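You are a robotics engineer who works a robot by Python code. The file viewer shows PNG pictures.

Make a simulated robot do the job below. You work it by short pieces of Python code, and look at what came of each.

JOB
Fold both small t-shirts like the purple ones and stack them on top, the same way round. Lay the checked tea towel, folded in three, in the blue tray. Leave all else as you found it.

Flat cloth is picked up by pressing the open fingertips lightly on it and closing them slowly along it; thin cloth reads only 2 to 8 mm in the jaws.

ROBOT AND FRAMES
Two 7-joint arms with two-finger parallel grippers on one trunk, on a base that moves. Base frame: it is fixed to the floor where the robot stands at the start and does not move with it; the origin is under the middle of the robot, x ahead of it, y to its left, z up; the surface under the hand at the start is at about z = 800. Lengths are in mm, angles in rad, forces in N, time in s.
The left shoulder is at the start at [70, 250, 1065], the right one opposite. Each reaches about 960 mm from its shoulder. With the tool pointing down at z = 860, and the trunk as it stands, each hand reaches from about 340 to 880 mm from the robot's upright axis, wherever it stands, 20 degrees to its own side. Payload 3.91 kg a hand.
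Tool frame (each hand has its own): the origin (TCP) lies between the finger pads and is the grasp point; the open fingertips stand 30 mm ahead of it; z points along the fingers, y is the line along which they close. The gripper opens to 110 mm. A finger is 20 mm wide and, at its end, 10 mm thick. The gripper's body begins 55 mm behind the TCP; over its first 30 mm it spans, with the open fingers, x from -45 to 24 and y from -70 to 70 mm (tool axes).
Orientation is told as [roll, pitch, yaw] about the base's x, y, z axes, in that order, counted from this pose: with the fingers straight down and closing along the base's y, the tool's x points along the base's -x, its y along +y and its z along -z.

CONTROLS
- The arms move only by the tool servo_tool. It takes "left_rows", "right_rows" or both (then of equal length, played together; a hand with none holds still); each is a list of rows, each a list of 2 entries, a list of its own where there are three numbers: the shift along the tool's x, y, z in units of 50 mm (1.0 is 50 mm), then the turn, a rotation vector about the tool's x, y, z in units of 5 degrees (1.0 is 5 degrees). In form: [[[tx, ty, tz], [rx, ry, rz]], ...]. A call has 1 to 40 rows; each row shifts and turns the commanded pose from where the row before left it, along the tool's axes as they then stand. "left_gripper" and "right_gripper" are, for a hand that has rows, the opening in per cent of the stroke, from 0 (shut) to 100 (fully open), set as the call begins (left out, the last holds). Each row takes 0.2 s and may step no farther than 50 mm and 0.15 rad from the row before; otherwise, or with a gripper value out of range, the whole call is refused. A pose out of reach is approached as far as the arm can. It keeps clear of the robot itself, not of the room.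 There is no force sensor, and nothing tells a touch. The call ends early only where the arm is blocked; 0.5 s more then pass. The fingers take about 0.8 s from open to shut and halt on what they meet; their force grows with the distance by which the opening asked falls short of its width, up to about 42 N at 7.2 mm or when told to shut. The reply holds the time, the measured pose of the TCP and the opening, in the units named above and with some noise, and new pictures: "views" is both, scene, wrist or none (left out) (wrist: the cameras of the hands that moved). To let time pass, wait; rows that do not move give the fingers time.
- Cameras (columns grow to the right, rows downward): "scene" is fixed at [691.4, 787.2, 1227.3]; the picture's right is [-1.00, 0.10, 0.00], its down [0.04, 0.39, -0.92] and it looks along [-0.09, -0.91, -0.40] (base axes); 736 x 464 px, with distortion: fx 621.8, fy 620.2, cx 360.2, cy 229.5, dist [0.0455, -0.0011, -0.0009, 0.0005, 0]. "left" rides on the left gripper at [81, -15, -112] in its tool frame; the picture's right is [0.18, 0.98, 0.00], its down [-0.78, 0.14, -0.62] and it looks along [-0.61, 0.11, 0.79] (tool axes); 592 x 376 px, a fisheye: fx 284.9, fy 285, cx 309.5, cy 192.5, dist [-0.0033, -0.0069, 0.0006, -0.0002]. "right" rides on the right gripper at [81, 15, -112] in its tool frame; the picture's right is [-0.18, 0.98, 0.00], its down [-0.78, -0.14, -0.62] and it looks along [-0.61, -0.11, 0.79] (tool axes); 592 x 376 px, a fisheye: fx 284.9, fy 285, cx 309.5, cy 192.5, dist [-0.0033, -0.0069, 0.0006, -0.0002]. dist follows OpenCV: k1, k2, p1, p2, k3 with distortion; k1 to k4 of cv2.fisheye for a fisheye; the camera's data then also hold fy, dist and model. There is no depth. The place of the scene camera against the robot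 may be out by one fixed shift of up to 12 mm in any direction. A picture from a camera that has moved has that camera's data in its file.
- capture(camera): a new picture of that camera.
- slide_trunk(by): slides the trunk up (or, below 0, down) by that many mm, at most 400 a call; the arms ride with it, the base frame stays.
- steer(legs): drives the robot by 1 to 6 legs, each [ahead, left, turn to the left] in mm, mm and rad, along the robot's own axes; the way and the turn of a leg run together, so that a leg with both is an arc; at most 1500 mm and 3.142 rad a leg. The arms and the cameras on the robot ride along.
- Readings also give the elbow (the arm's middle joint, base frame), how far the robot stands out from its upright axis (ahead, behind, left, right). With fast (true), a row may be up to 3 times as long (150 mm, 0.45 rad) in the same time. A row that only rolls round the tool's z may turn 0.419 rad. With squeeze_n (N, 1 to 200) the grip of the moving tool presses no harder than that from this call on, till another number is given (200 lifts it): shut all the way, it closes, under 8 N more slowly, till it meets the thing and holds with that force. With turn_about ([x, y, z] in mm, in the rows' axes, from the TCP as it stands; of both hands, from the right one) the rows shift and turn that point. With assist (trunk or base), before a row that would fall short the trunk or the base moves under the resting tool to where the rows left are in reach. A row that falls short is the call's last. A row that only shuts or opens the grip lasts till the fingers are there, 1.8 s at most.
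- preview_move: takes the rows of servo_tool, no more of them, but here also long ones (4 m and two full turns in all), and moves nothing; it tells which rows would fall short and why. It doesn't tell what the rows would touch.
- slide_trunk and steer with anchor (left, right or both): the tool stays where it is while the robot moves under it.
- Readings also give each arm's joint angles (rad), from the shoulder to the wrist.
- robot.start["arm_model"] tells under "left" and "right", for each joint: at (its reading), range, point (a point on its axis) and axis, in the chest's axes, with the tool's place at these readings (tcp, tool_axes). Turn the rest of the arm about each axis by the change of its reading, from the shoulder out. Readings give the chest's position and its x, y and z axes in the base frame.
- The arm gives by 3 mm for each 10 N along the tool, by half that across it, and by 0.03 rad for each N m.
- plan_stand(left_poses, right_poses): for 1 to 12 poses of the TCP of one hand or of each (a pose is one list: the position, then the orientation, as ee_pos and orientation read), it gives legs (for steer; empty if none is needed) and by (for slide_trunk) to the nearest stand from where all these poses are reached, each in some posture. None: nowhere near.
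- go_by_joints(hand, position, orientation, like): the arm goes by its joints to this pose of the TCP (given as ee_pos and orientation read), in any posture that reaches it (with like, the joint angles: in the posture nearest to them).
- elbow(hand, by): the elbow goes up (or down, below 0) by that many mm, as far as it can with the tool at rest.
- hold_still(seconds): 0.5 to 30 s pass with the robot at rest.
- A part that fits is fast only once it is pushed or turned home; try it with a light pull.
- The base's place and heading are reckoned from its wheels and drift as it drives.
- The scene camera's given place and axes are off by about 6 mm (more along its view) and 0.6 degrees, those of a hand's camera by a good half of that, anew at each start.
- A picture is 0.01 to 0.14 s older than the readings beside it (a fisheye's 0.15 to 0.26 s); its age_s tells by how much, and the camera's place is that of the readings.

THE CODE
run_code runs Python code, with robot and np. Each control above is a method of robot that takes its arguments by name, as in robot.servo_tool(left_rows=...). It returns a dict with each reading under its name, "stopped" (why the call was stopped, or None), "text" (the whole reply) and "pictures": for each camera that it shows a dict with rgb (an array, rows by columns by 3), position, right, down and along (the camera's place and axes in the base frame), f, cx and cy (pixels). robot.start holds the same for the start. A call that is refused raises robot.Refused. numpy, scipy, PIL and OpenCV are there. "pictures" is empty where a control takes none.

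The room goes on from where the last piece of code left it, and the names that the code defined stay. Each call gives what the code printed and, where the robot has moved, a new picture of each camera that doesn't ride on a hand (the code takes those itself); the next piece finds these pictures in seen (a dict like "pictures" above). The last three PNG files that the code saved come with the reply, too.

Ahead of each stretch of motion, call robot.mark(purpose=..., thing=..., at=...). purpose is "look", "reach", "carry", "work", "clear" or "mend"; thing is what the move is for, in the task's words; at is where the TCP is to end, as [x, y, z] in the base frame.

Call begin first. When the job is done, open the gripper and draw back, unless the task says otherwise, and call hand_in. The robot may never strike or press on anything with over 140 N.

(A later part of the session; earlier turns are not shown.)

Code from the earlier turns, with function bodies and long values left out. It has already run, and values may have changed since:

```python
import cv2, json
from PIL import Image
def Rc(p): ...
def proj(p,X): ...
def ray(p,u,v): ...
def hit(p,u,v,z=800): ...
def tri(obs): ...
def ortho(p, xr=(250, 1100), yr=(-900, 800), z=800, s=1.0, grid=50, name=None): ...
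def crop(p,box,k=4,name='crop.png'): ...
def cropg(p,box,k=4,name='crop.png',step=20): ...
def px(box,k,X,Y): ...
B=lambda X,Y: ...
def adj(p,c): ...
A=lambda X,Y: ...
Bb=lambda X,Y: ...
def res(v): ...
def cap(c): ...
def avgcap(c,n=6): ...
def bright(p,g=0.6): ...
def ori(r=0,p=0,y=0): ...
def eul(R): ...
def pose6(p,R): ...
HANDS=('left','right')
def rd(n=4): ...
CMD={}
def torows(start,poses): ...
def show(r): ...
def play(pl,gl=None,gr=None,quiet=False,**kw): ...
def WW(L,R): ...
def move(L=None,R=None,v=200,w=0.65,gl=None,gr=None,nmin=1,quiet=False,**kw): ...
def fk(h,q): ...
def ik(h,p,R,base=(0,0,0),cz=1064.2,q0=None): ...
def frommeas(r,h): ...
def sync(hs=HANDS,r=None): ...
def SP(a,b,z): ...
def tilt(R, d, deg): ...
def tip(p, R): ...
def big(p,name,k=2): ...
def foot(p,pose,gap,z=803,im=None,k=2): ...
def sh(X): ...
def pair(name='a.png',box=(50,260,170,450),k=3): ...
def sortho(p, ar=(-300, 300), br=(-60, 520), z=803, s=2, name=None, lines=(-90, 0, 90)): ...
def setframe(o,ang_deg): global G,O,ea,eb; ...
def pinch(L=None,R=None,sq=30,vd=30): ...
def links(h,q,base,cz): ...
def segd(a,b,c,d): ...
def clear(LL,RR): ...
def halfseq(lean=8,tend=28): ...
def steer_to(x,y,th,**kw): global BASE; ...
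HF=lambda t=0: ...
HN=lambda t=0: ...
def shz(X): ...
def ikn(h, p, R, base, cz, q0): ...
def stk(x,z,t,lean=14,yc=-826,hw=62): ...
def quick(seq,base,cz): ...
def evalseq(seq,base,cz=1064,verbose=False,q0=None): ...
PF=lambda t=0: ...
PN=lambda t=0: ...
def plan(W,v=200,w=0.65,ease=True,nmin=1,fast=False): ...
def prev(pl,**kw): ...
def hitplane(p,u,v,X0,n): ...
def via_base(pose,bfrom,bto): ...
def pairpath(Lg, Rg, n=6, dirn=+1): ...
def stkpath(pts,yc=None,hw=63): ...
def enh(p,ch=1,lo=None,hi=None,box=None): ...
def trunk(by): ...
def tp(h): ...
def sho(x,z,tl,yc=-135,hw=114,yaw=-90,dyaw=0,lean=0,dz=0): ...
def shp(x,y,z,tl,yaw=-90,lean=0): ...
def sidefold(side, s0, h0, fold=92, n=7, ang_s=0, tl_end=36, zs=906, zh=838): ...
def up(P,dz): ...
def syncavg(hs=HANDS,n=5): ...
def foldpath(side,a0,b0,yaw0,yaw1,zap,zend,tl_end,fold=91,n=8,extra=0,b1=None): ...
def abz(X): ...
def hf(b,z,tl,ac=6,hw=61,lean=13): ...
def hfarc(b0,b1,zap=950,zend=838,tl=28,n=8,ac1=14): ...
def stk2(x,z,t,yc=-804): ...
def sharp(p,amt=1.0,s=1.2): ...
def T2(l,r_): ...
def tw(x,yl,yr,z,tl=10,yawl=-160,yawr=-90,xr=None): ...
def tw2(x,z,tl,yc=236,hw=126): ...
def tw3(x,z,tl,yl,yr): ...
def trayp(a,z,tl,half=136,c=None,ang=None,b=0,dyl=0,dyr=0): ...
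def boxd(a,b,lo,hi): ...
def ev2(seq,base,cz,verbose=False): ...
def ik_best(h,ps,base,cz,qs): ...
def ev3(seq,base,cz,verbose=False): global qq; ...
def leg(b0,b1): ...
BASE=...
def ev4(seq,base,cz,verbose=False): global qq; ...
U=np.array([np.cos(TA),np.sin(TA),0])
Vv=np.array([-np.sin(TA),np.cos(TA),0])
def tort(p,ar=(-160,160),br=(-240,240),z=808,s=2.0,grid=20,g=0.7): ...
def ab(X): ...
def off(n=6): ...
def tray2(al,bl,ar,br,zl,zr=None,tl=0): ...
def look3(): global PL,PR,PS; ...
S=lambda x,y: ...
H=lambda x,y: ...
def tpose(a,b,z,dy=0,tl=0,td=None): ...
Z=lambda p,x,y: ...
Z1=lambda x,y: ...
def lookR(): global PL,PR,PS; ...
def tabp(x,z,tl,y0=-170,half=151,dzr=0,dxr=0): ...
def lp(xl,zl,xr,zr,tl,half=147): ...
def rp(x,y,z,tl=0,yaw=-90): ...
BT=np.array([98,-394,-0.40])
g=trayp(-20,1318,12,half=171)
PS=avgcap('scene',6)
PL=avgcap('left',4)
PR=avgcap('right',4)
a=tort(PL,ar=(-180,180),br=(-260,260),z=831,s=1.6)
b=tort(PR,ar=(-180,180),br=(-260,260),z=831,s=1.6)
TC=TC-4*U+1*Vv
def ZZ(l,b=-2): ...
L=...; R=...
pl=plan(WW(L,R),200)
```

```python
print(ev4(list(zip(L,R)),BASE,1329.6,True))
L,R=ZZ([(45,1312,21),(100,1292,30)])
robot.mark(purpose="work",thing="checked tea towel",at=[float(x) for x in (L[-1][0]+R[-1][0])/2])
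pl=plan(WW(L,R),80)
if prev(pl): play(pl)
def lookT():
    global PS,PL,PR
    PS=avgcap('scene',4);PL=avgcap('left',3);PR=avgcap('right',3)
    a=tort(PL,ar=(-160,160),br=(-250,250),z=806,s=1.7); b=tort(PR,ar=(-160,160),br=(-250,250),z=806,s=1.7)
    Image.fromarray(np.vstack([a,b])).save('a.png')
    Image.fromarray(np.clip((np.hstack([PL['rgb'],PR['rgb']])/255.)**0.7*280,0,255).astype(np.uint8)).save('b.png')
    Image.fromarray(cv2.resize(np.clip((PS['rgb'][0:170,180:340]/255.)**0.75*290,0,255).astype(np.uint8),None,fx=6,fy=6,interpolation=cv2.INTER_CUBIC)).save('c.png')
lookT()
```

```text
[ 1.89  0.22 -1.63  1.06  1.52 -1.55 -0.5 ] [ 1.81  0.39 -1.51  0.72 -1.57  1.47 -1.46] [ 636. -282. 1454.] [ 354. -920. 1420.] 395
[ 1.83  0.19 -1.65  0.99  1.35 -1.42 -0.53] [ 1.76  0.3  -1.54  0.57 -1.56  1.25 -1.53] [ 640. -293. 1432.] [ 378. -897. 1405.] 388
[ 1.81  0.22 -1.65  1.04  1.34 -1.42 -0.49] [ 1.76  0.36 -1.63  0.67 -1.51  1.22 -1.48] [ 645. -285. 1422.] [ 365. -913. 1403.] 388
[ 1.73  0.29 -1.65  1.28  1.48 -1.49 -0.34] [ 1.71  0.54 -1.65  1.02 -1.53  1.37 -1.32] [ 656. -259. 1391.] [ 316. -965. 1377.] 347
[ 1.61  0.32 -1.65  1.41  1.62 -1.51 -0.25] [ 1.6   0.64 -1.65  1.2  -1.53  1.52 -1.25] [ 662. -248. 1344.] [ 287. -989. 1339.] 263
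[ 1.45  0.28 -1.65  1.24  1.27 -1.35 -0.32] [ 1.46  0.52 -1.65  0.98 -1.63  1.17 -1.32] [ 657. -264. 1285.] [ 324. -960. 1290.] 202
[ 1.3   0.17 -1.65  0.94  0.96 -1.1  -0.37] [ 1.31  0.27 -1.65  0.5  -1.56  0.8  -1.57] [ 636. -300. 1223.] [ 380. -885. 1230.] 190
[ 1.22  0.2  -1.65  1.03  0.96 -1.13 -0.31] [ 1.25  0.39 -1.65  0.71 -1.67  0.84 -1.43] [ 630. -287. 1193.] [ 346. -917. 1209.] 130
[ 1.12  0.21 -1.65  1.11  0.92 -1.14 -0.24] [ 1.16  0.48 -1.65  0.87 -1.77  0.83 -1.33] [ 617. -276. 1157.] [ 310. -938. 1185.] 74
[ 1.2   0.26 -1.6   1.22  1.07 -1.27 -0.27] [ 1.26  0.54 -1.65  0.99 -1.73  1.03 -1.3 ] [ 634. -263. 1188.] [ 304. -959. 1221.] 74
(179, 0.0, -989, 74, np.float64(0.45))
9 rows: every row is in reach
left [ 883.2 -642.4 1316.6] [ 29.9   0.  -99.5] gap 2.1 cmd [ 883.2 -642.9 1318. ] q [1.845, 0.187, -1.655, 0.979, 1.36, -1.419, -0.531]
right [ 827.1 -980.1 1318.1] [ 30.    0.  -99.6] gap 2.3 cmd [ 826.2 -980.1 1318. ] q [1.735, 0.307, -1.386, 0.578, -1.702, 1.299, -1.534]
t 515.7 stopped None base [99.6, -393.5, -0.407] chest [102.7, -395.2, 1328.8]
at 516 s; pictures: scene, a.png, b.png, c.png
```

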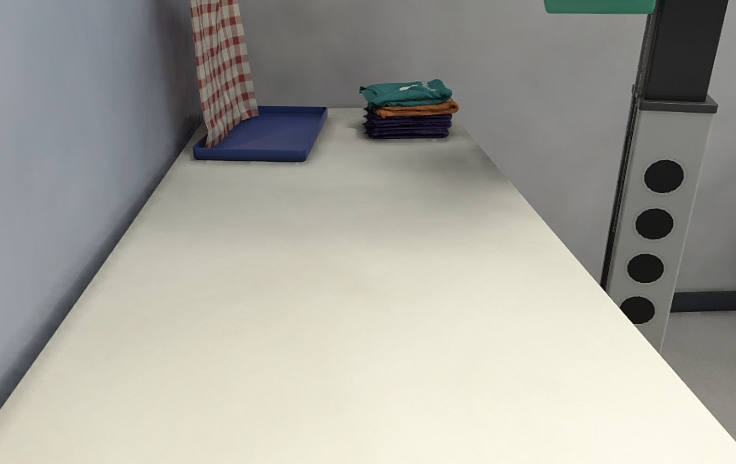

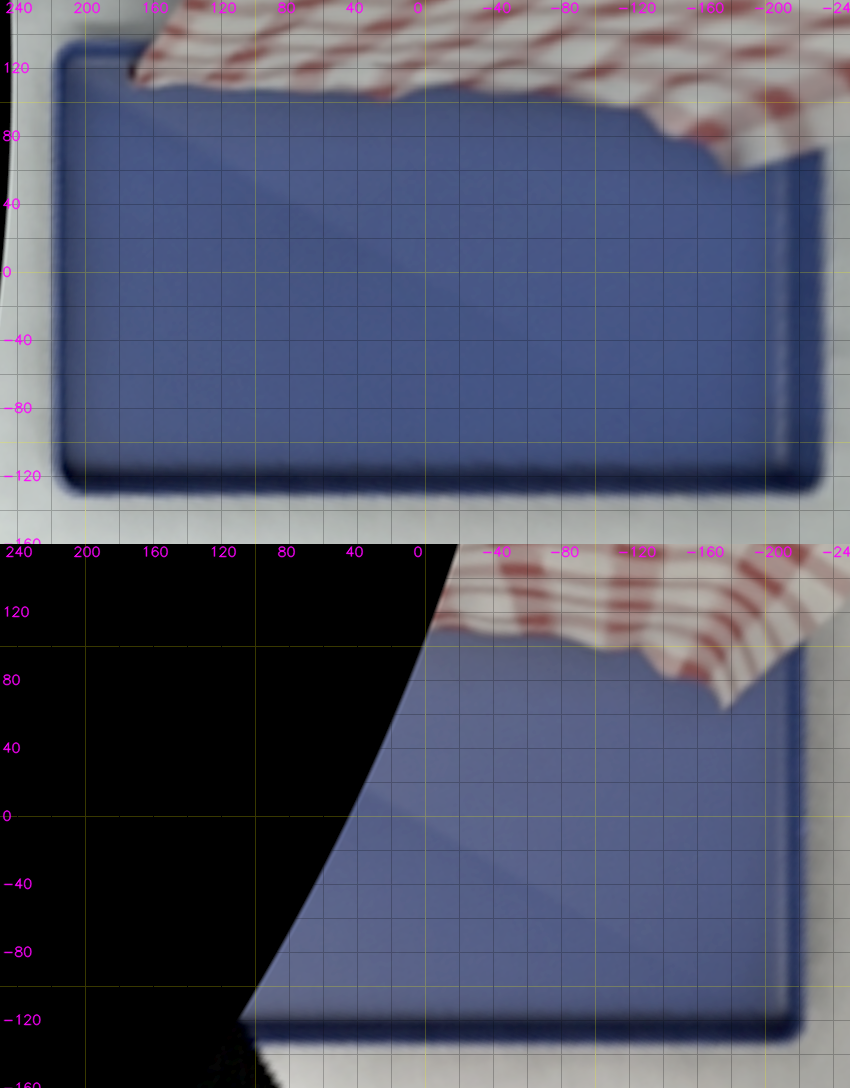

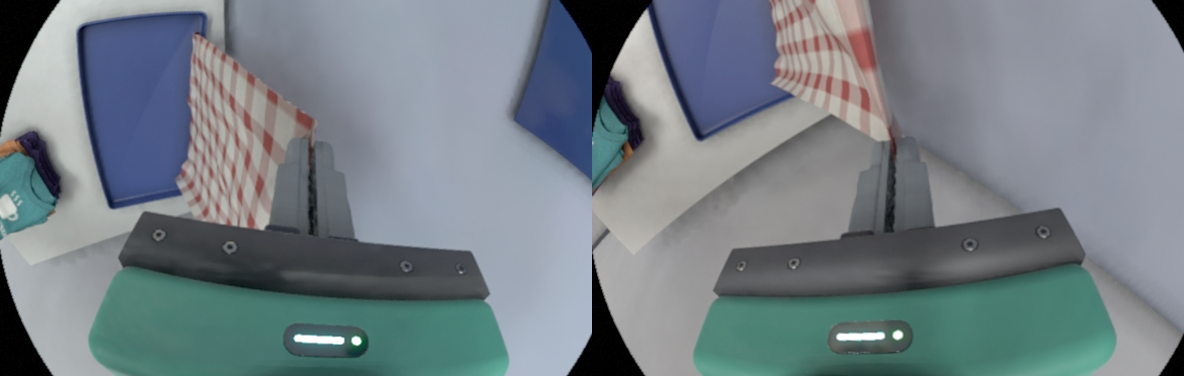

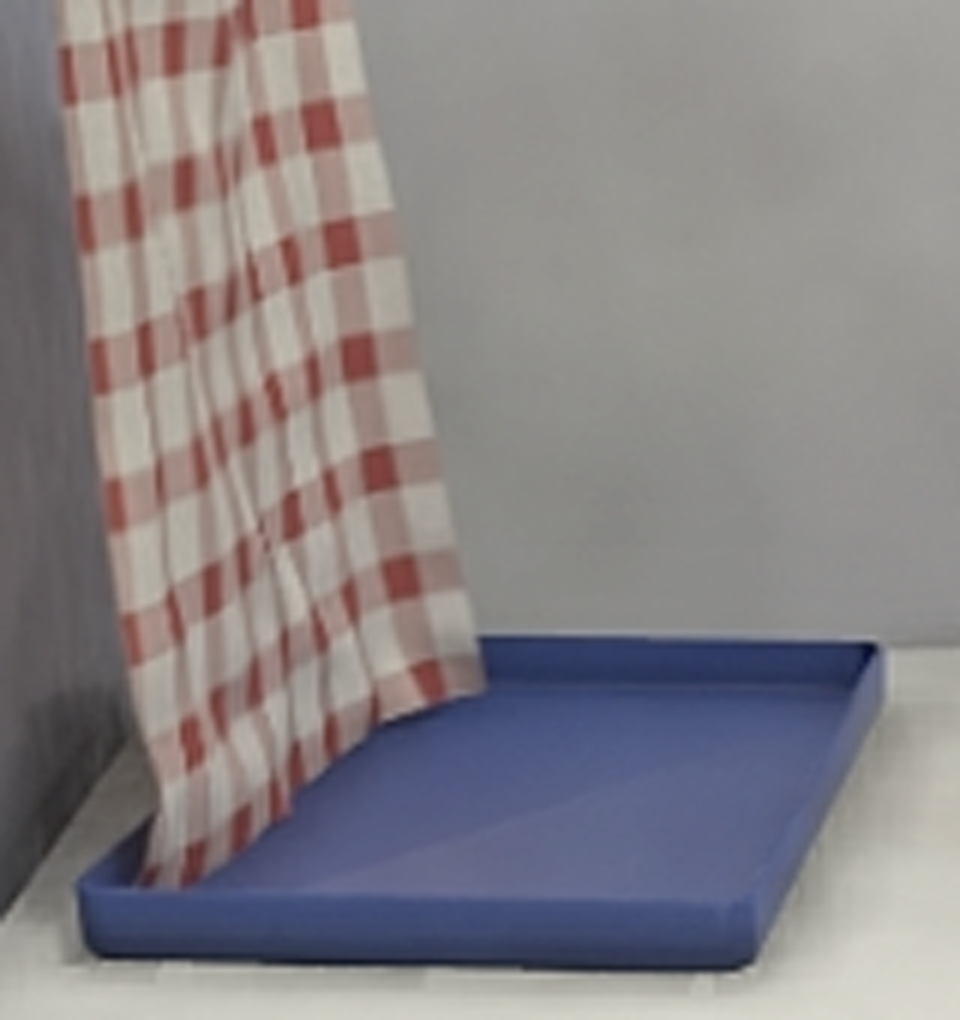

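```python
L,R=ZZ([(86,1270,28),(40,1232,22),(-20,1178,13)])
robot.mark(purpose="work",thing="checked tea towel",at=[float(x) for x in (L[-1][0]+R[-1][0])/2])
pl=plan(WW(L,R),90)
if prev(pl): play(pl)
lookT()
```

```text
10 rows: every row is in reach
left [ 773.5 -624.5 1205.3] [ 13.3   0.  -99.3] gap 2.1 cmd [ 773.  -624.3 1207.2] q [1.719, 0.295, -1.634, 1.321, 1.489, -1.515, -0.304]
right [ 716.3 -960.1 1207.7] [ 13.1  -0.1 -99.6] gap 2.3 cmd [ 716.  -961.5 1207.2] q [1.611, 0.579, -1.452, 1.093, -1.672, 1.485, -1.297]
t 518.7 stopped None base [99.6, -393.5, -0.407] chest [102.4, -395.1, 1328.7]
at 519 s; pictures: scene, a.png, b.png, c.png
```

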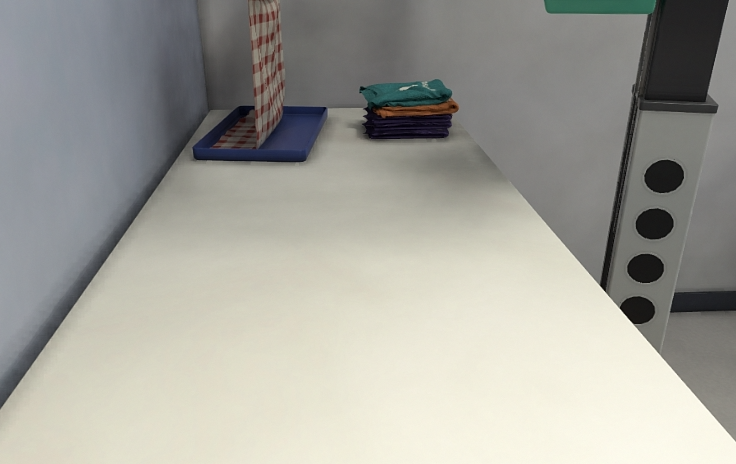

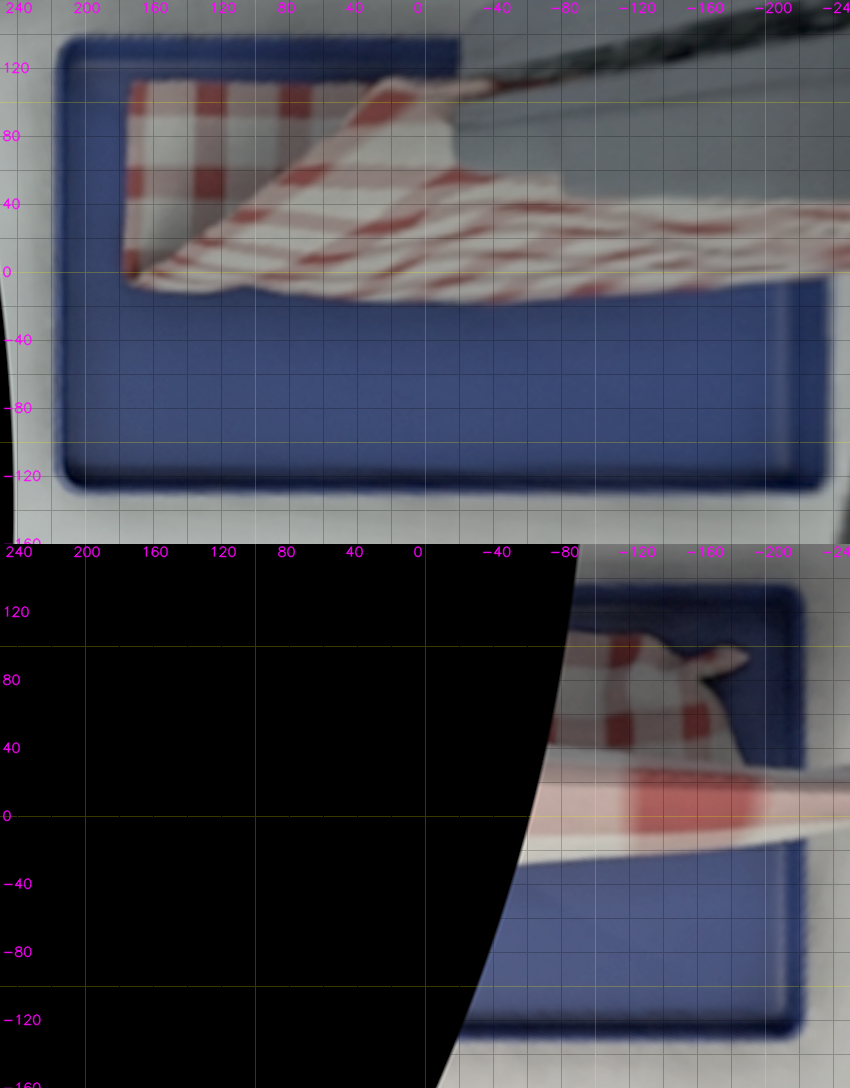

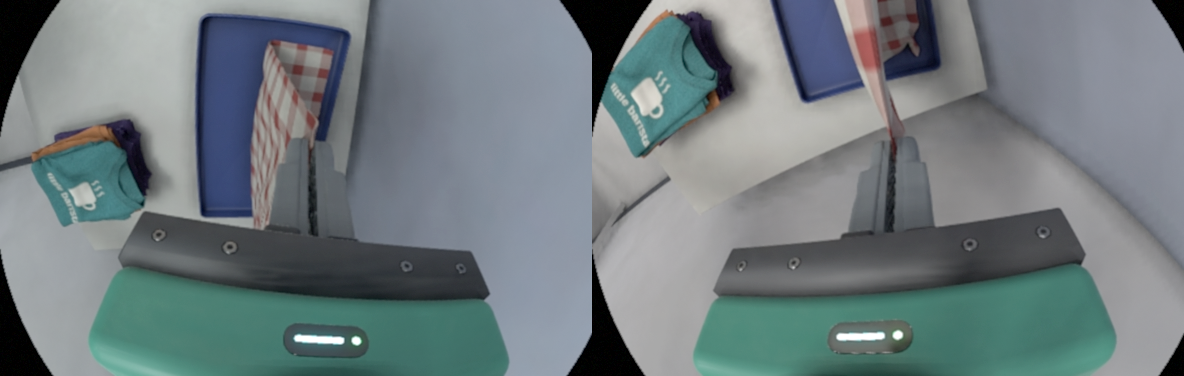

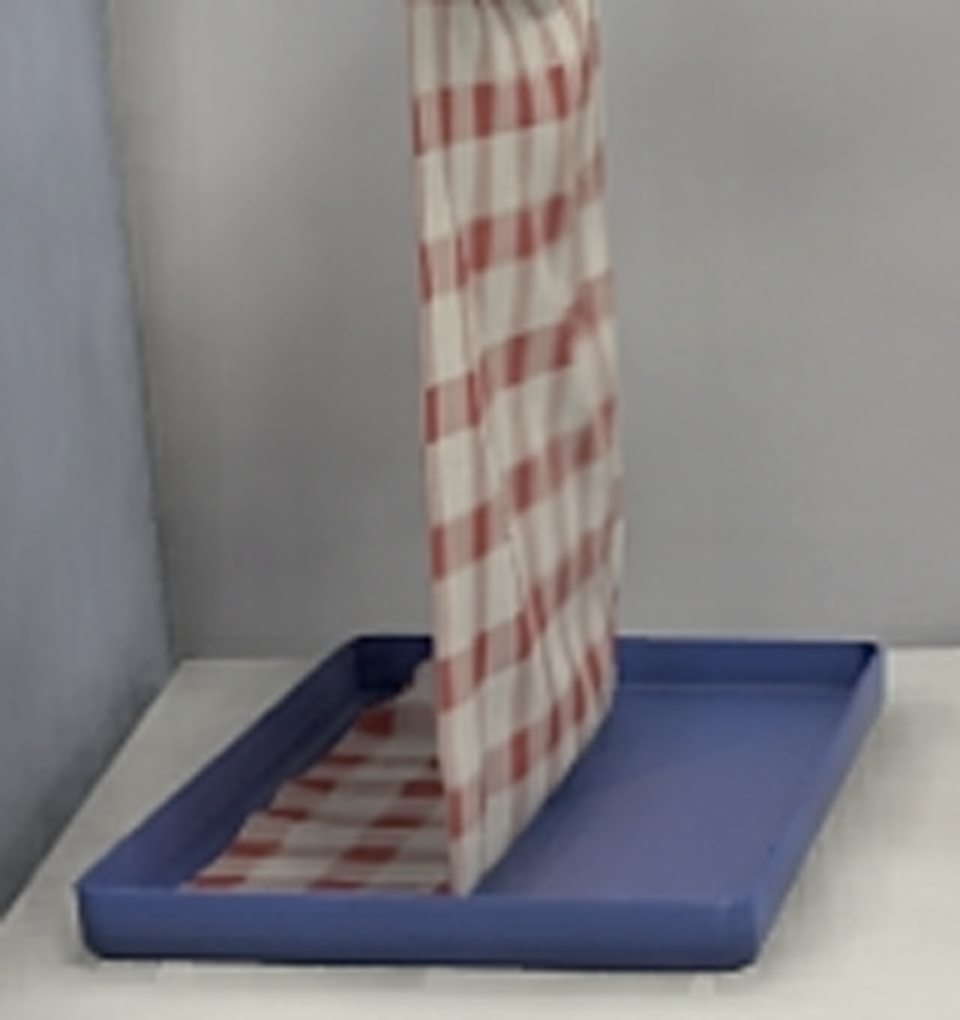

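```python
PS=avgcap('scene',12);PR=avgcap('right',8)
def zoom(p,x0,x1,y0,y1,s,g=0.6): return cv2.resize(np.clip((p['rgb'][y0:y1,x0:x1]/255.)**g*300,0,255).astype(np.uint8),None,fx=s,fy=s,interpolation=cv2.INTER_CUBIC)
Image.fromarray(zoom(PR,270,360,0,80,11)).save('a.png')
Image.fromarray(zoom(PS,200,290,95,160,12)).save('c.png')
```

```text
at 520 s; pictures: a.png, c.png
```

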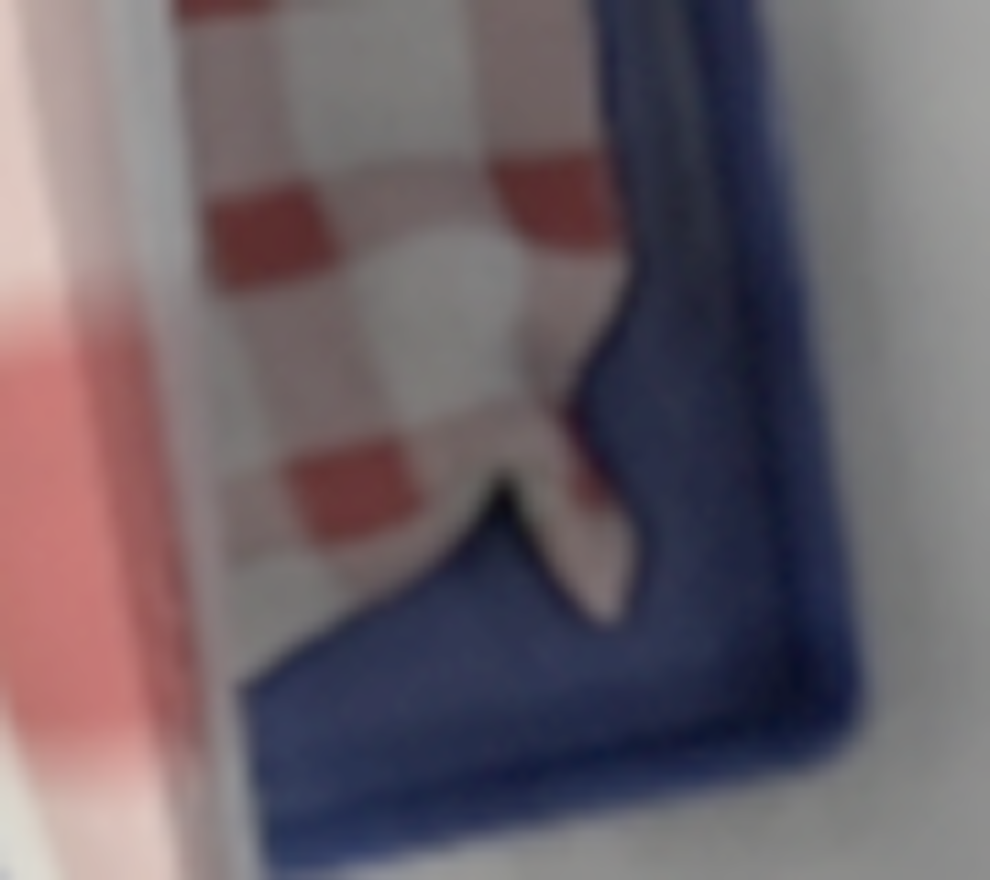

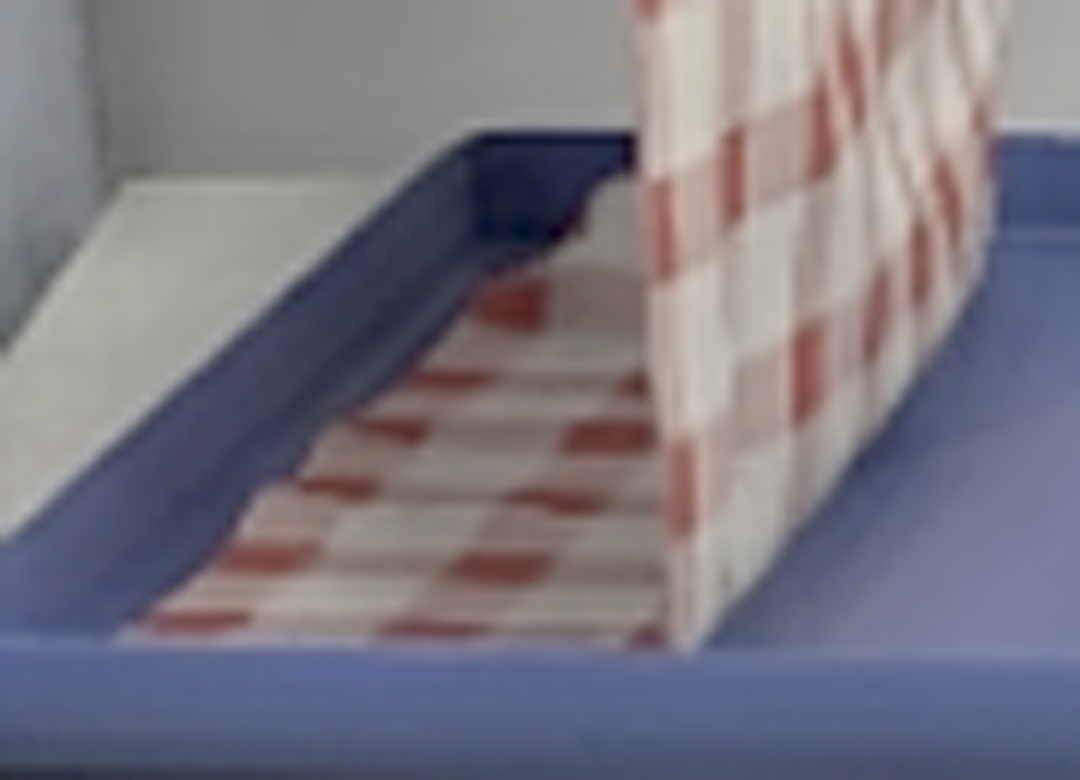

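```python
L,R=ZZ([(-70,1178,4),(-112,1178,-4)])
print(ev4(list(zip(L,R)),BASE,1329,True))
robot.mark(purpose="work",thing="checked tea towel",at=[float(x) for x in (L[-1][0]+R[-1][0])/2])
pl=plan(WW(L,R),80)
if prev(pl): play(pl)
lookT()
```

```text
[ 1.72  0.32 -1.62  1.38  1.64 -1.58 -0.27] [ 1.71  0.62 -1.65  1.17 -1.49  1.56 -1.26] [ 658. -249. 1386.] [ 290. -985. 1376.] 335
[ 1.7   0.33 -1.59  1.42  1.76 -1.63 -0.23] [ 1.72  0.65 -1.65  1.22 -1.44  1.69 -1.24] [ 660. -245. 1380.] [ 279. -991. 1377.] 335
(179, 0.0, -991, 335, np.float64(0.32))
7 rows: every row is in reach
left [ 692.1 -610.8 1208.7] [ -4.1  -0.1 -99.5] gap 2.1 cmd [ 691.  -610.4 1207.9] q [1.696, 0.311, -1.569, 1.4, 1.747, -1.646, -0.237]
right [ 634.3 -949.4 1207.2] [ -3.9   0.  -99.3] gap 2.3 cmd [ 634.  -947.6 1207.9] q [1.628, 0.653, -1.478, 1.22, -1.553, 1.768, -1.237]
t 522.3 stopped None base [99.6, -393.5, -0.407] chest [101.9, -394.9, 1328.8]
at 523 s; pictures: scene, a.png, b.png, c.png
```

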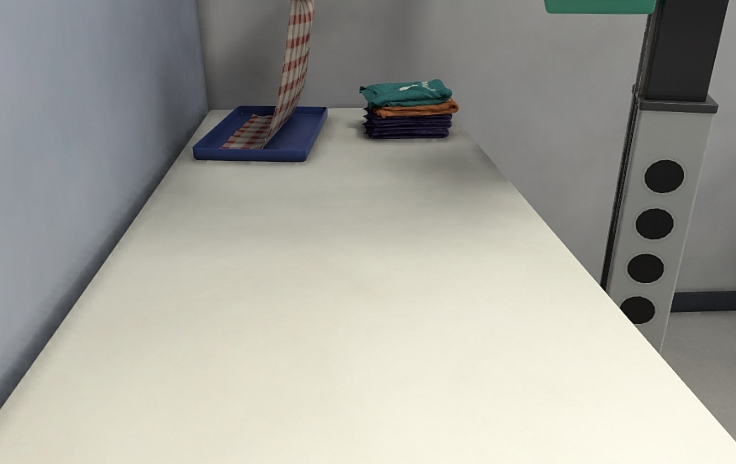

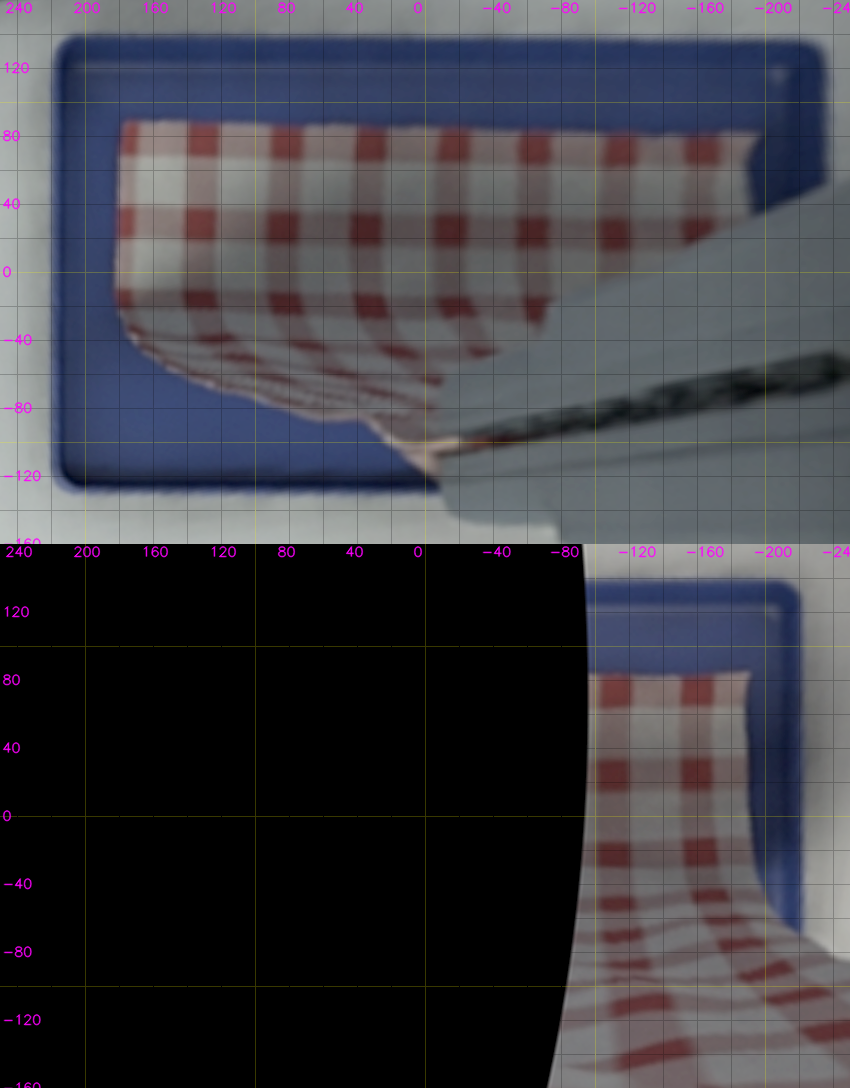

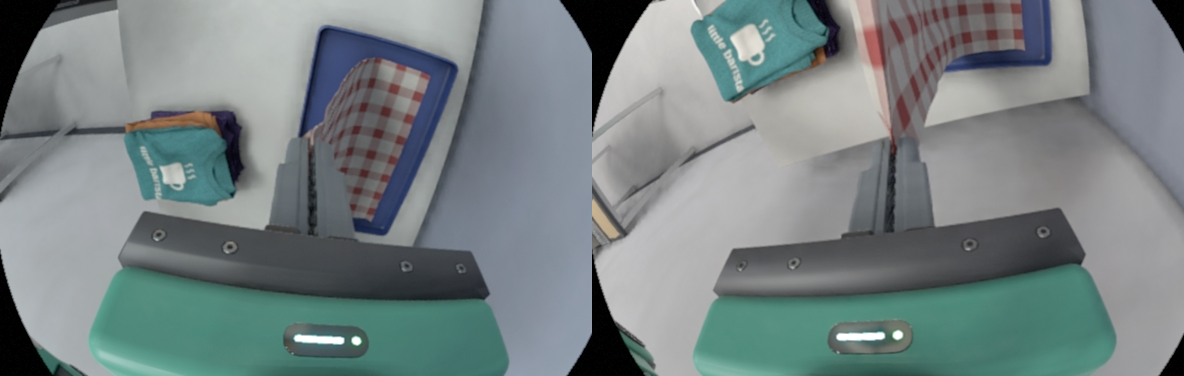

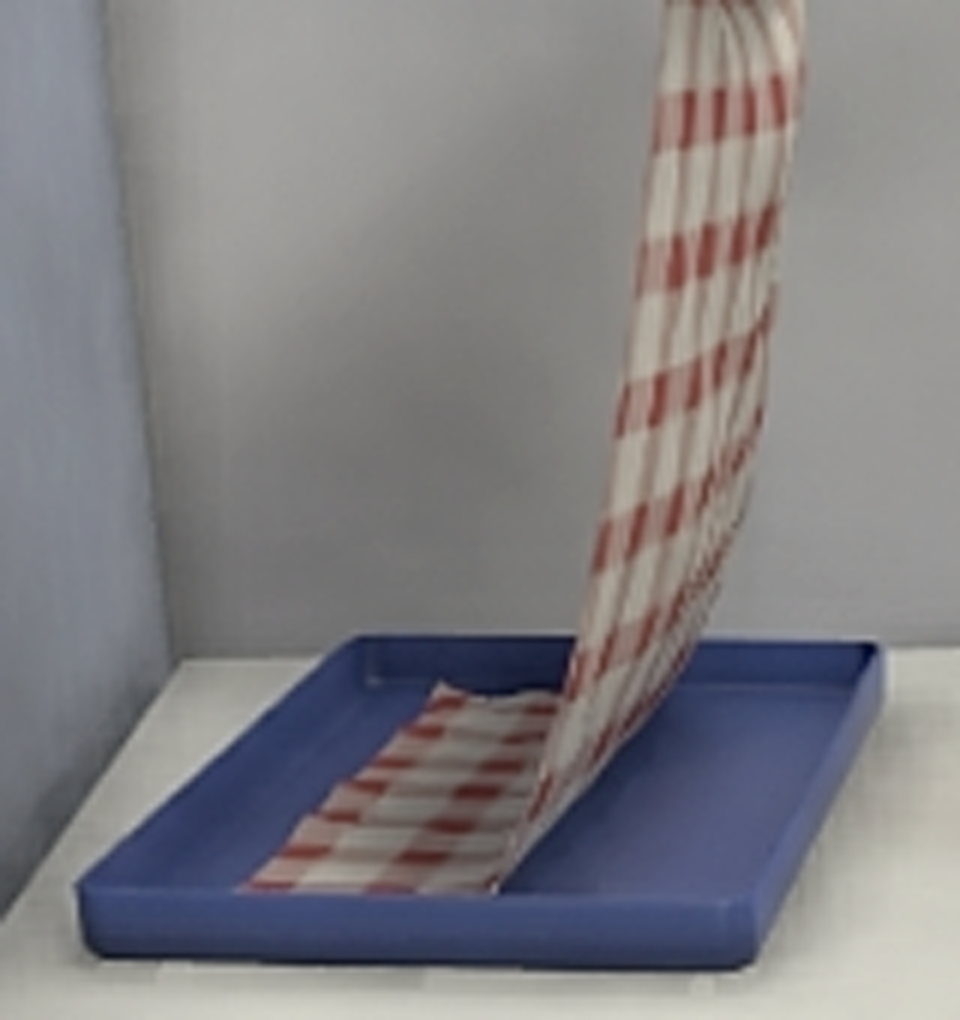

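```python
L,R=ZZ([(-100,1132,-2),(-62,1092,5),(0,1034,14)],b=-3)
robot.mark(purpose="work",thing="checked tea towel",at=[float(x) for x in (L[-1][0]+R[-1][0])/2])
pl=plan(WW(L,R),80)
if prev(pl): play(pl)
lookT()
```

```text
13 rows: every row is in reach
left [ 791.3 -630.4 1061.1] [ 13.9  -0.2 -99.6] gap 2.1 cmd [ 792.1 -628.5 1063.1] q [1.539, 0.26, -1.738, 1.234, 1.36, -1.309, -0.307]
right [ 734.1 -967.8 1062. ] [ 14.   -0.2 -99.6] gap 2.3 cmd [ 735.  -965.7 1063.1] q [1.419, 0.527, -1.485, 0.983, -1.747, 1.264, -1.342]
t 525.9 stopped None base [99.6, -393.5, -0.407] chest [102.3, -394.9, 1328.8]
at 526 s; pictures: scene, a.png, b.png, c.png
```

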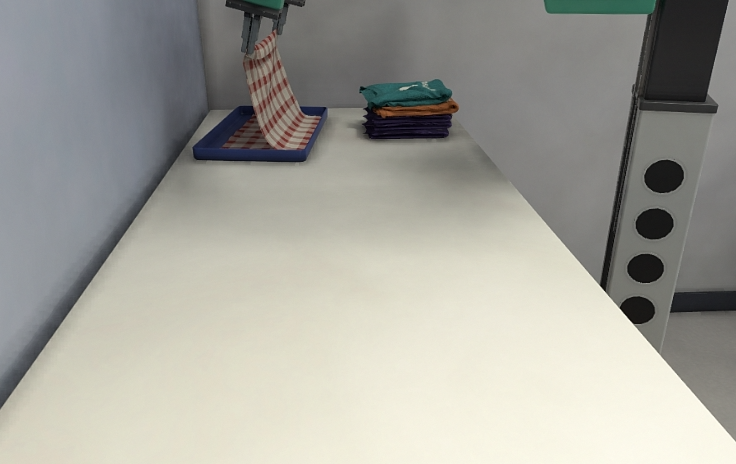

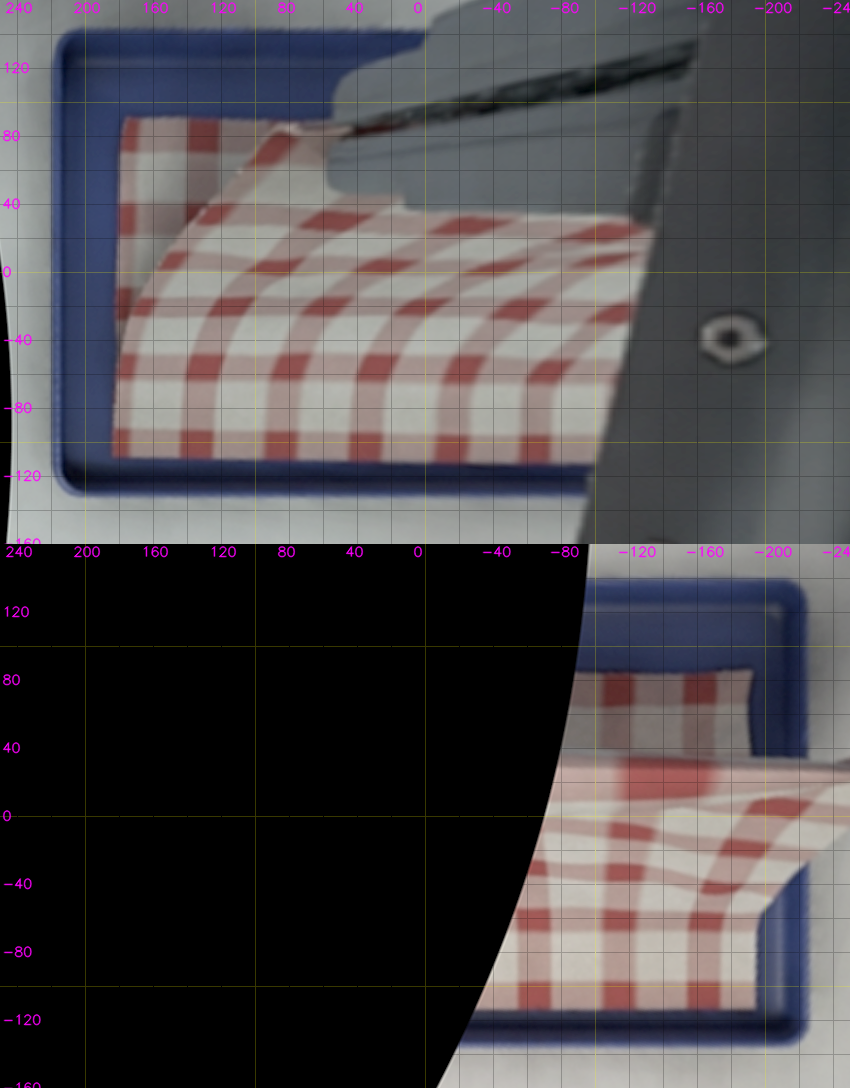

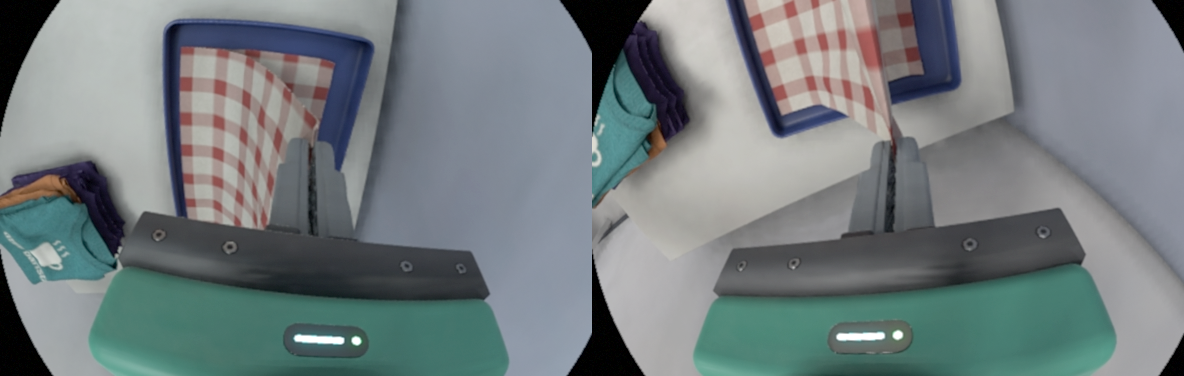

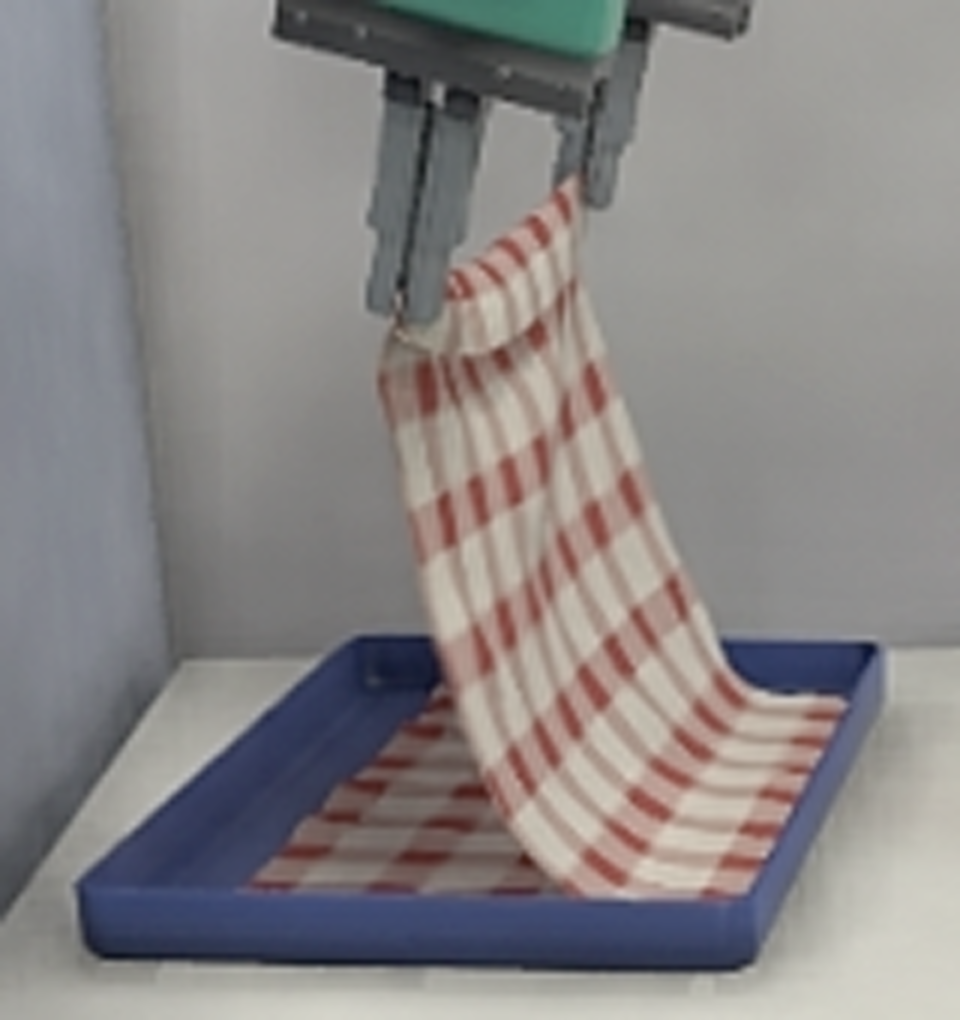

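```python
L,R=ZZ([(0,1090,14)],b=-3)
robot.mark(purpose="work",thing="checked tea towel",at=[float(x) for x in (L[-1][0]+R[-1][0])/2])
pl=plan(WW(L,R),60)
if prev(pl): play(pl)
lookT()
```

```text
6 rows: every row is in reach
left [ 792.5 -629.5 1118.1] [ 13.9  -0.2 -99.6] gap 2.1 cmd [ 792.1 -628.5 1119.1] q [1.616, 0.272, -1.716, 1.257, 1.417, -1.374, -0.321]
right [ 735.4 -965.8 1118.1] [ 14.   -0.3 -99.6] gap 2.3 cmd [ 735.  -965.7 1119.1] q [1.491, 0.536, -1.473, 1.009, -1.723, 1.34, -1.332]
t 528.0 stopped None base [99.6, -393.5, -0.407] chest [101.6, -394.4, 1330.0]
at 528 s; pictures: scene, a.png, b.png, c.png
```

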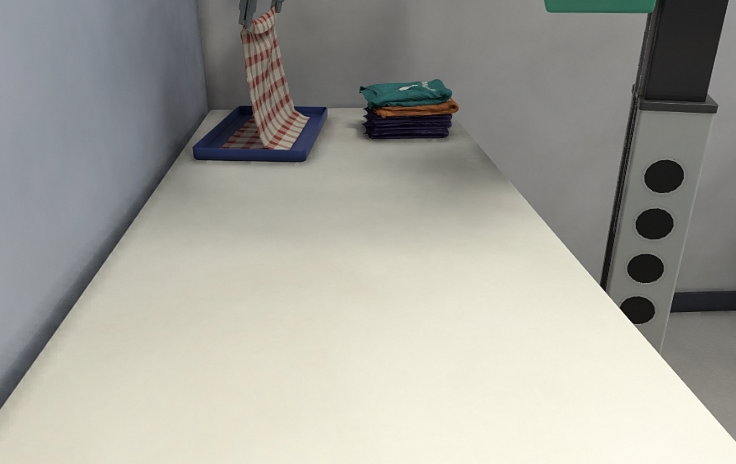

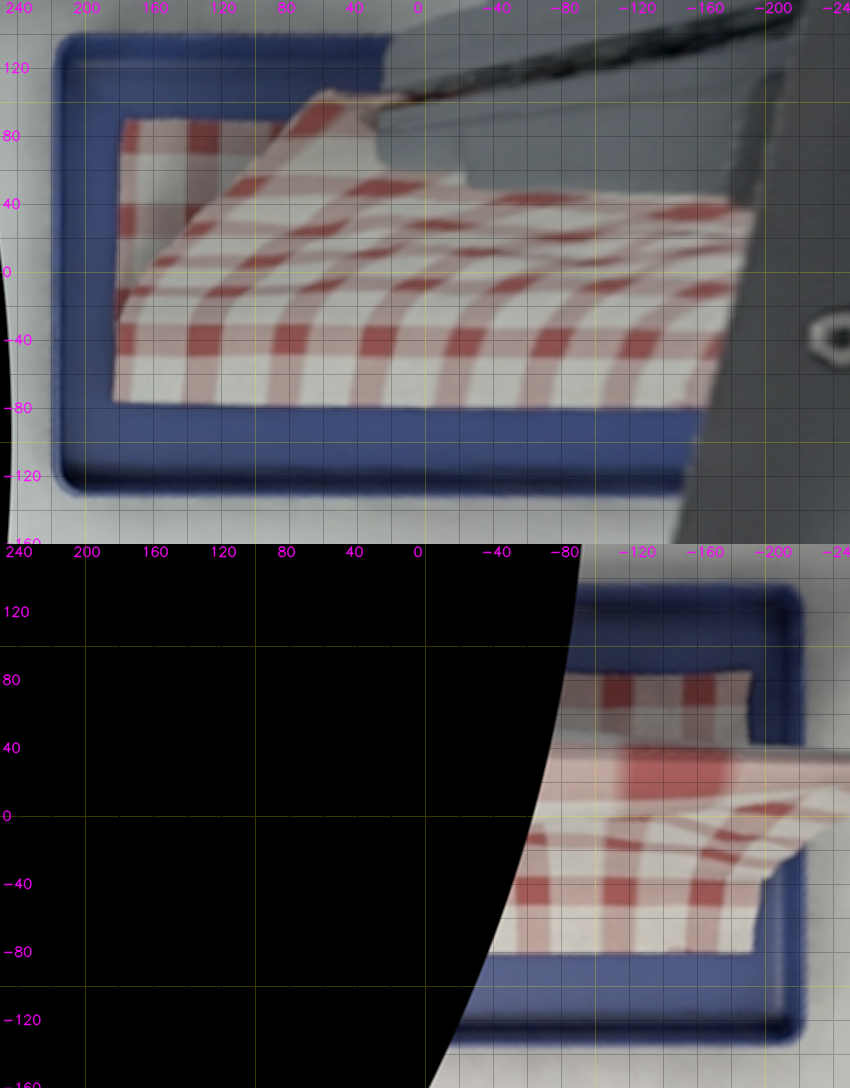

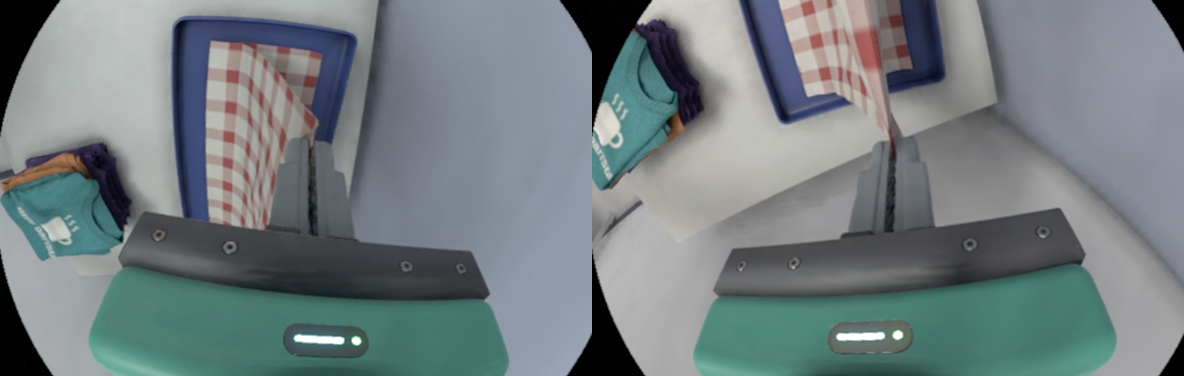

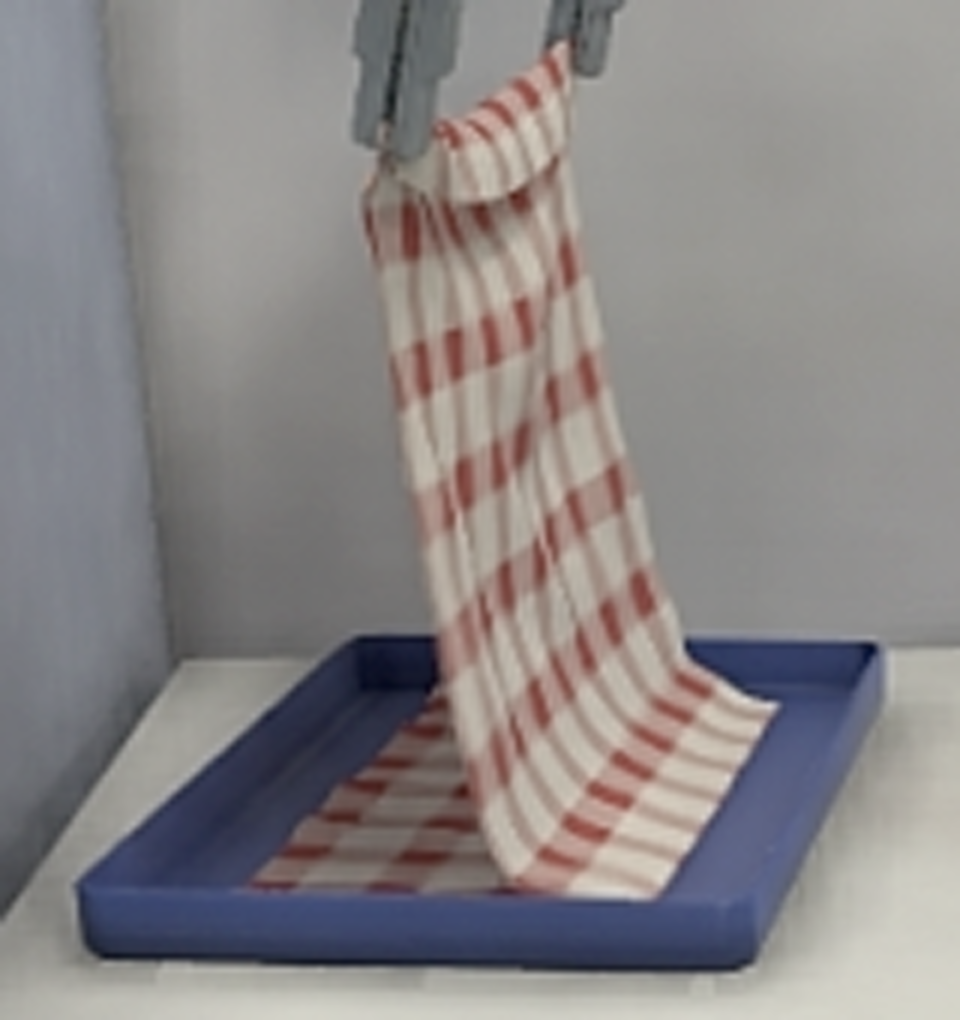

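```python
L,R=ZZ([(50,1030,22),(96,968,29)],b=-3)
L2,R2=ZZ([(50,955,22),(10,938,15),(-30,905,8),(-60,865,2),(-74,840,-3),(-73,816,-3)],b=-3)
print(ev4(list(zip(L+L2,R+R2)),BASE,1329,True))
print(ev4(list(zip(L+L2,R+R2)),BASE,1260,True))
robot.mark(purpose="work",thing="checked tea towel",at=[float(x) for x in (L[-1][0]+R[-1][0])/2])
prev(plan(WW(L+L2,R+R2),150))
pl=plan(WW(L,R),80)
if prev(pl): play(pl)
lookT()
```

```text
[ 1.48  0.25 -1.68  1.15  1.18 -1.27 -0.34] [ 1.46  0.45 -1.63  0.85 -1.65  1.05 -1.38] [ 656. -276. 1292.] [ 344. -942. 1287.] 227
[ 1.35  0.19 -1.65  0.97  0.98 -1.13 -0.37] [ 1.36  0.3  -1.65  0.55 -1.57  0.82 -1.54] [ 643. -298. 1243.] [ 379. -894. 1248.] 210
[ 1.34  0.22 -1.65  1.07  1.07 -1.2  -0.35] [ 1.36  0.4  -1.65  0.75 -1.64  0.94 -1.43] [ 646. -284. 1241.] [ 353. -925. 1250.] 179
[ 1.33  0.23 -1.65  1.13  1.16 -1.25 -0.35] [ 1.35  0.45 -1.65  0.83 -1.65  1.05 -1.39] [ 646. -277. 1235.] [ 339. -938. 1247.] 152
[ 1.28  0.24 -1.65  1.14  1.24 -1.27 -0.35] [ 1.31  0.47 -1.65  0.87 -1.65  1.13 -1.38] [ 641. -275. 1217.] [ 329. -943. 1233.] 116
[ 1.22  0.22 -1.65  1.11  1.29 -1.27 -0.39] [ 1.25  0.45 -1.65  0.83 -1.65  1.19 -1.4 ] [ 633. -279. 1194.] [ 328. -936. 1213.] 85
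[ 1.18  0.19 -1.65  1.03  1.37 -1.28 -0.45] [ 1.22  0.4  -1.65  0.73 -1.62  1.24 -1.46] [ 625. -287. 1180.] [ 339. -919. 1199.] 74
[ 1.15  0.17 -1.65  0.97  1.35 -1.25 -0.49] [ 1.18  0.35 -1.65  0.63 -1.62  1.21 -1.5 ] [ 617. -295. 1167.] [ 347. -904. 1185.] 72
(179, 0.0, -943, 72, np.float64(0.52))
[ 1.59  0.26 -1.69  1.19  1.28 -1.33 -0.35] [ 1.54  0.47 -1.59  0.89 -1.65  1.15 -1.37] [ 658. -272. 1268.] [ 340. -948. 1249.] 227
[ 1.46  0.22 -1.66  1.05  1.06 -1.2  -0.37] [ 1.46  0.36 -1.65  0.68 -1.6   0.91 -1.46] [ 652. -288. 1217.] [ 369. -915. 1216.] 210
[ 1.45  0.25 -1.65  1.15  1.15 -1.28 -0.34] [ 1.46  0.45 -1.65  0.85 -1.63  1.03 -1.38] [ 655. -275. 1214.] [ 345. -941. 1218.] 179
[ 1.44  0.26 -1.65  1.2   1.24 -1.33 -0.33] [ 1.45  0.49 -1.65  0.93 -1.63  1.14 -1.35] [ 655. -269. 1208.] [ 331. -953. 1215.] 152
[ 1.39  0.27 -1.65  1.23  1.31 -1.35 -0.33] [ 1.4   0.52 -1.65  0.98 -1.63  1.22 -1.33] [ 653. -266. 1190.] [ 320. -960. 1201.] 116
[ 1.33  0.26 -1.65  1.22  1.36 -1.35 -0.34] [ 1.35  0.52 -1.65  0.97 -1.63  1.28 -1.34] [ 648. -267. 1166.] [ 318. -958. 1181.] 85
[ 1.29  0.24 -1.65  1.16  1.43 -1.35 -0.39] [ 1.31  0.48 -1.65  0.9  -1.62  1.33 -1.38] [ 643. -273. 1151.] [ 326. -946. 1167.] 74
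[ 1.25  0.23 -1.65  1.12  1.4  -1.33 -0.41] [ 1.28  0.45 -1.65  0.84 -1.62  1.3  -1.4 ] [ 637. -278. 1137.] [ 331. -937. 1154.] 72
(179, 0.0, -960, 72, np.float64(0.62))
14 rows: every row is in reach
11 rows: every row is in reach
left [ 880.6 -642.9  994.3] [ 29.    0.1 -99.5] gap 2.1 cmd [ 879.6 -643.3  994.2] q [1.447, 0.157, -1.836, 0.949, 1.129, -1.047, -0.325]
right [ 823.7 -981.   994.4] [ 29.1   0.1 -99.5] gap 2.3 cmd [ 822.5 -980.5  994.2] q [1.318, 0.293, -1.426, 0.536, -1.756, 0.887, -1.569]
t 531.9 stopped None base [99.6, -393.5, -0.407] chest [101.6, -394.8, 1327.7]
at 532 s; pictures: scene, a.png, b.png, c.png
```

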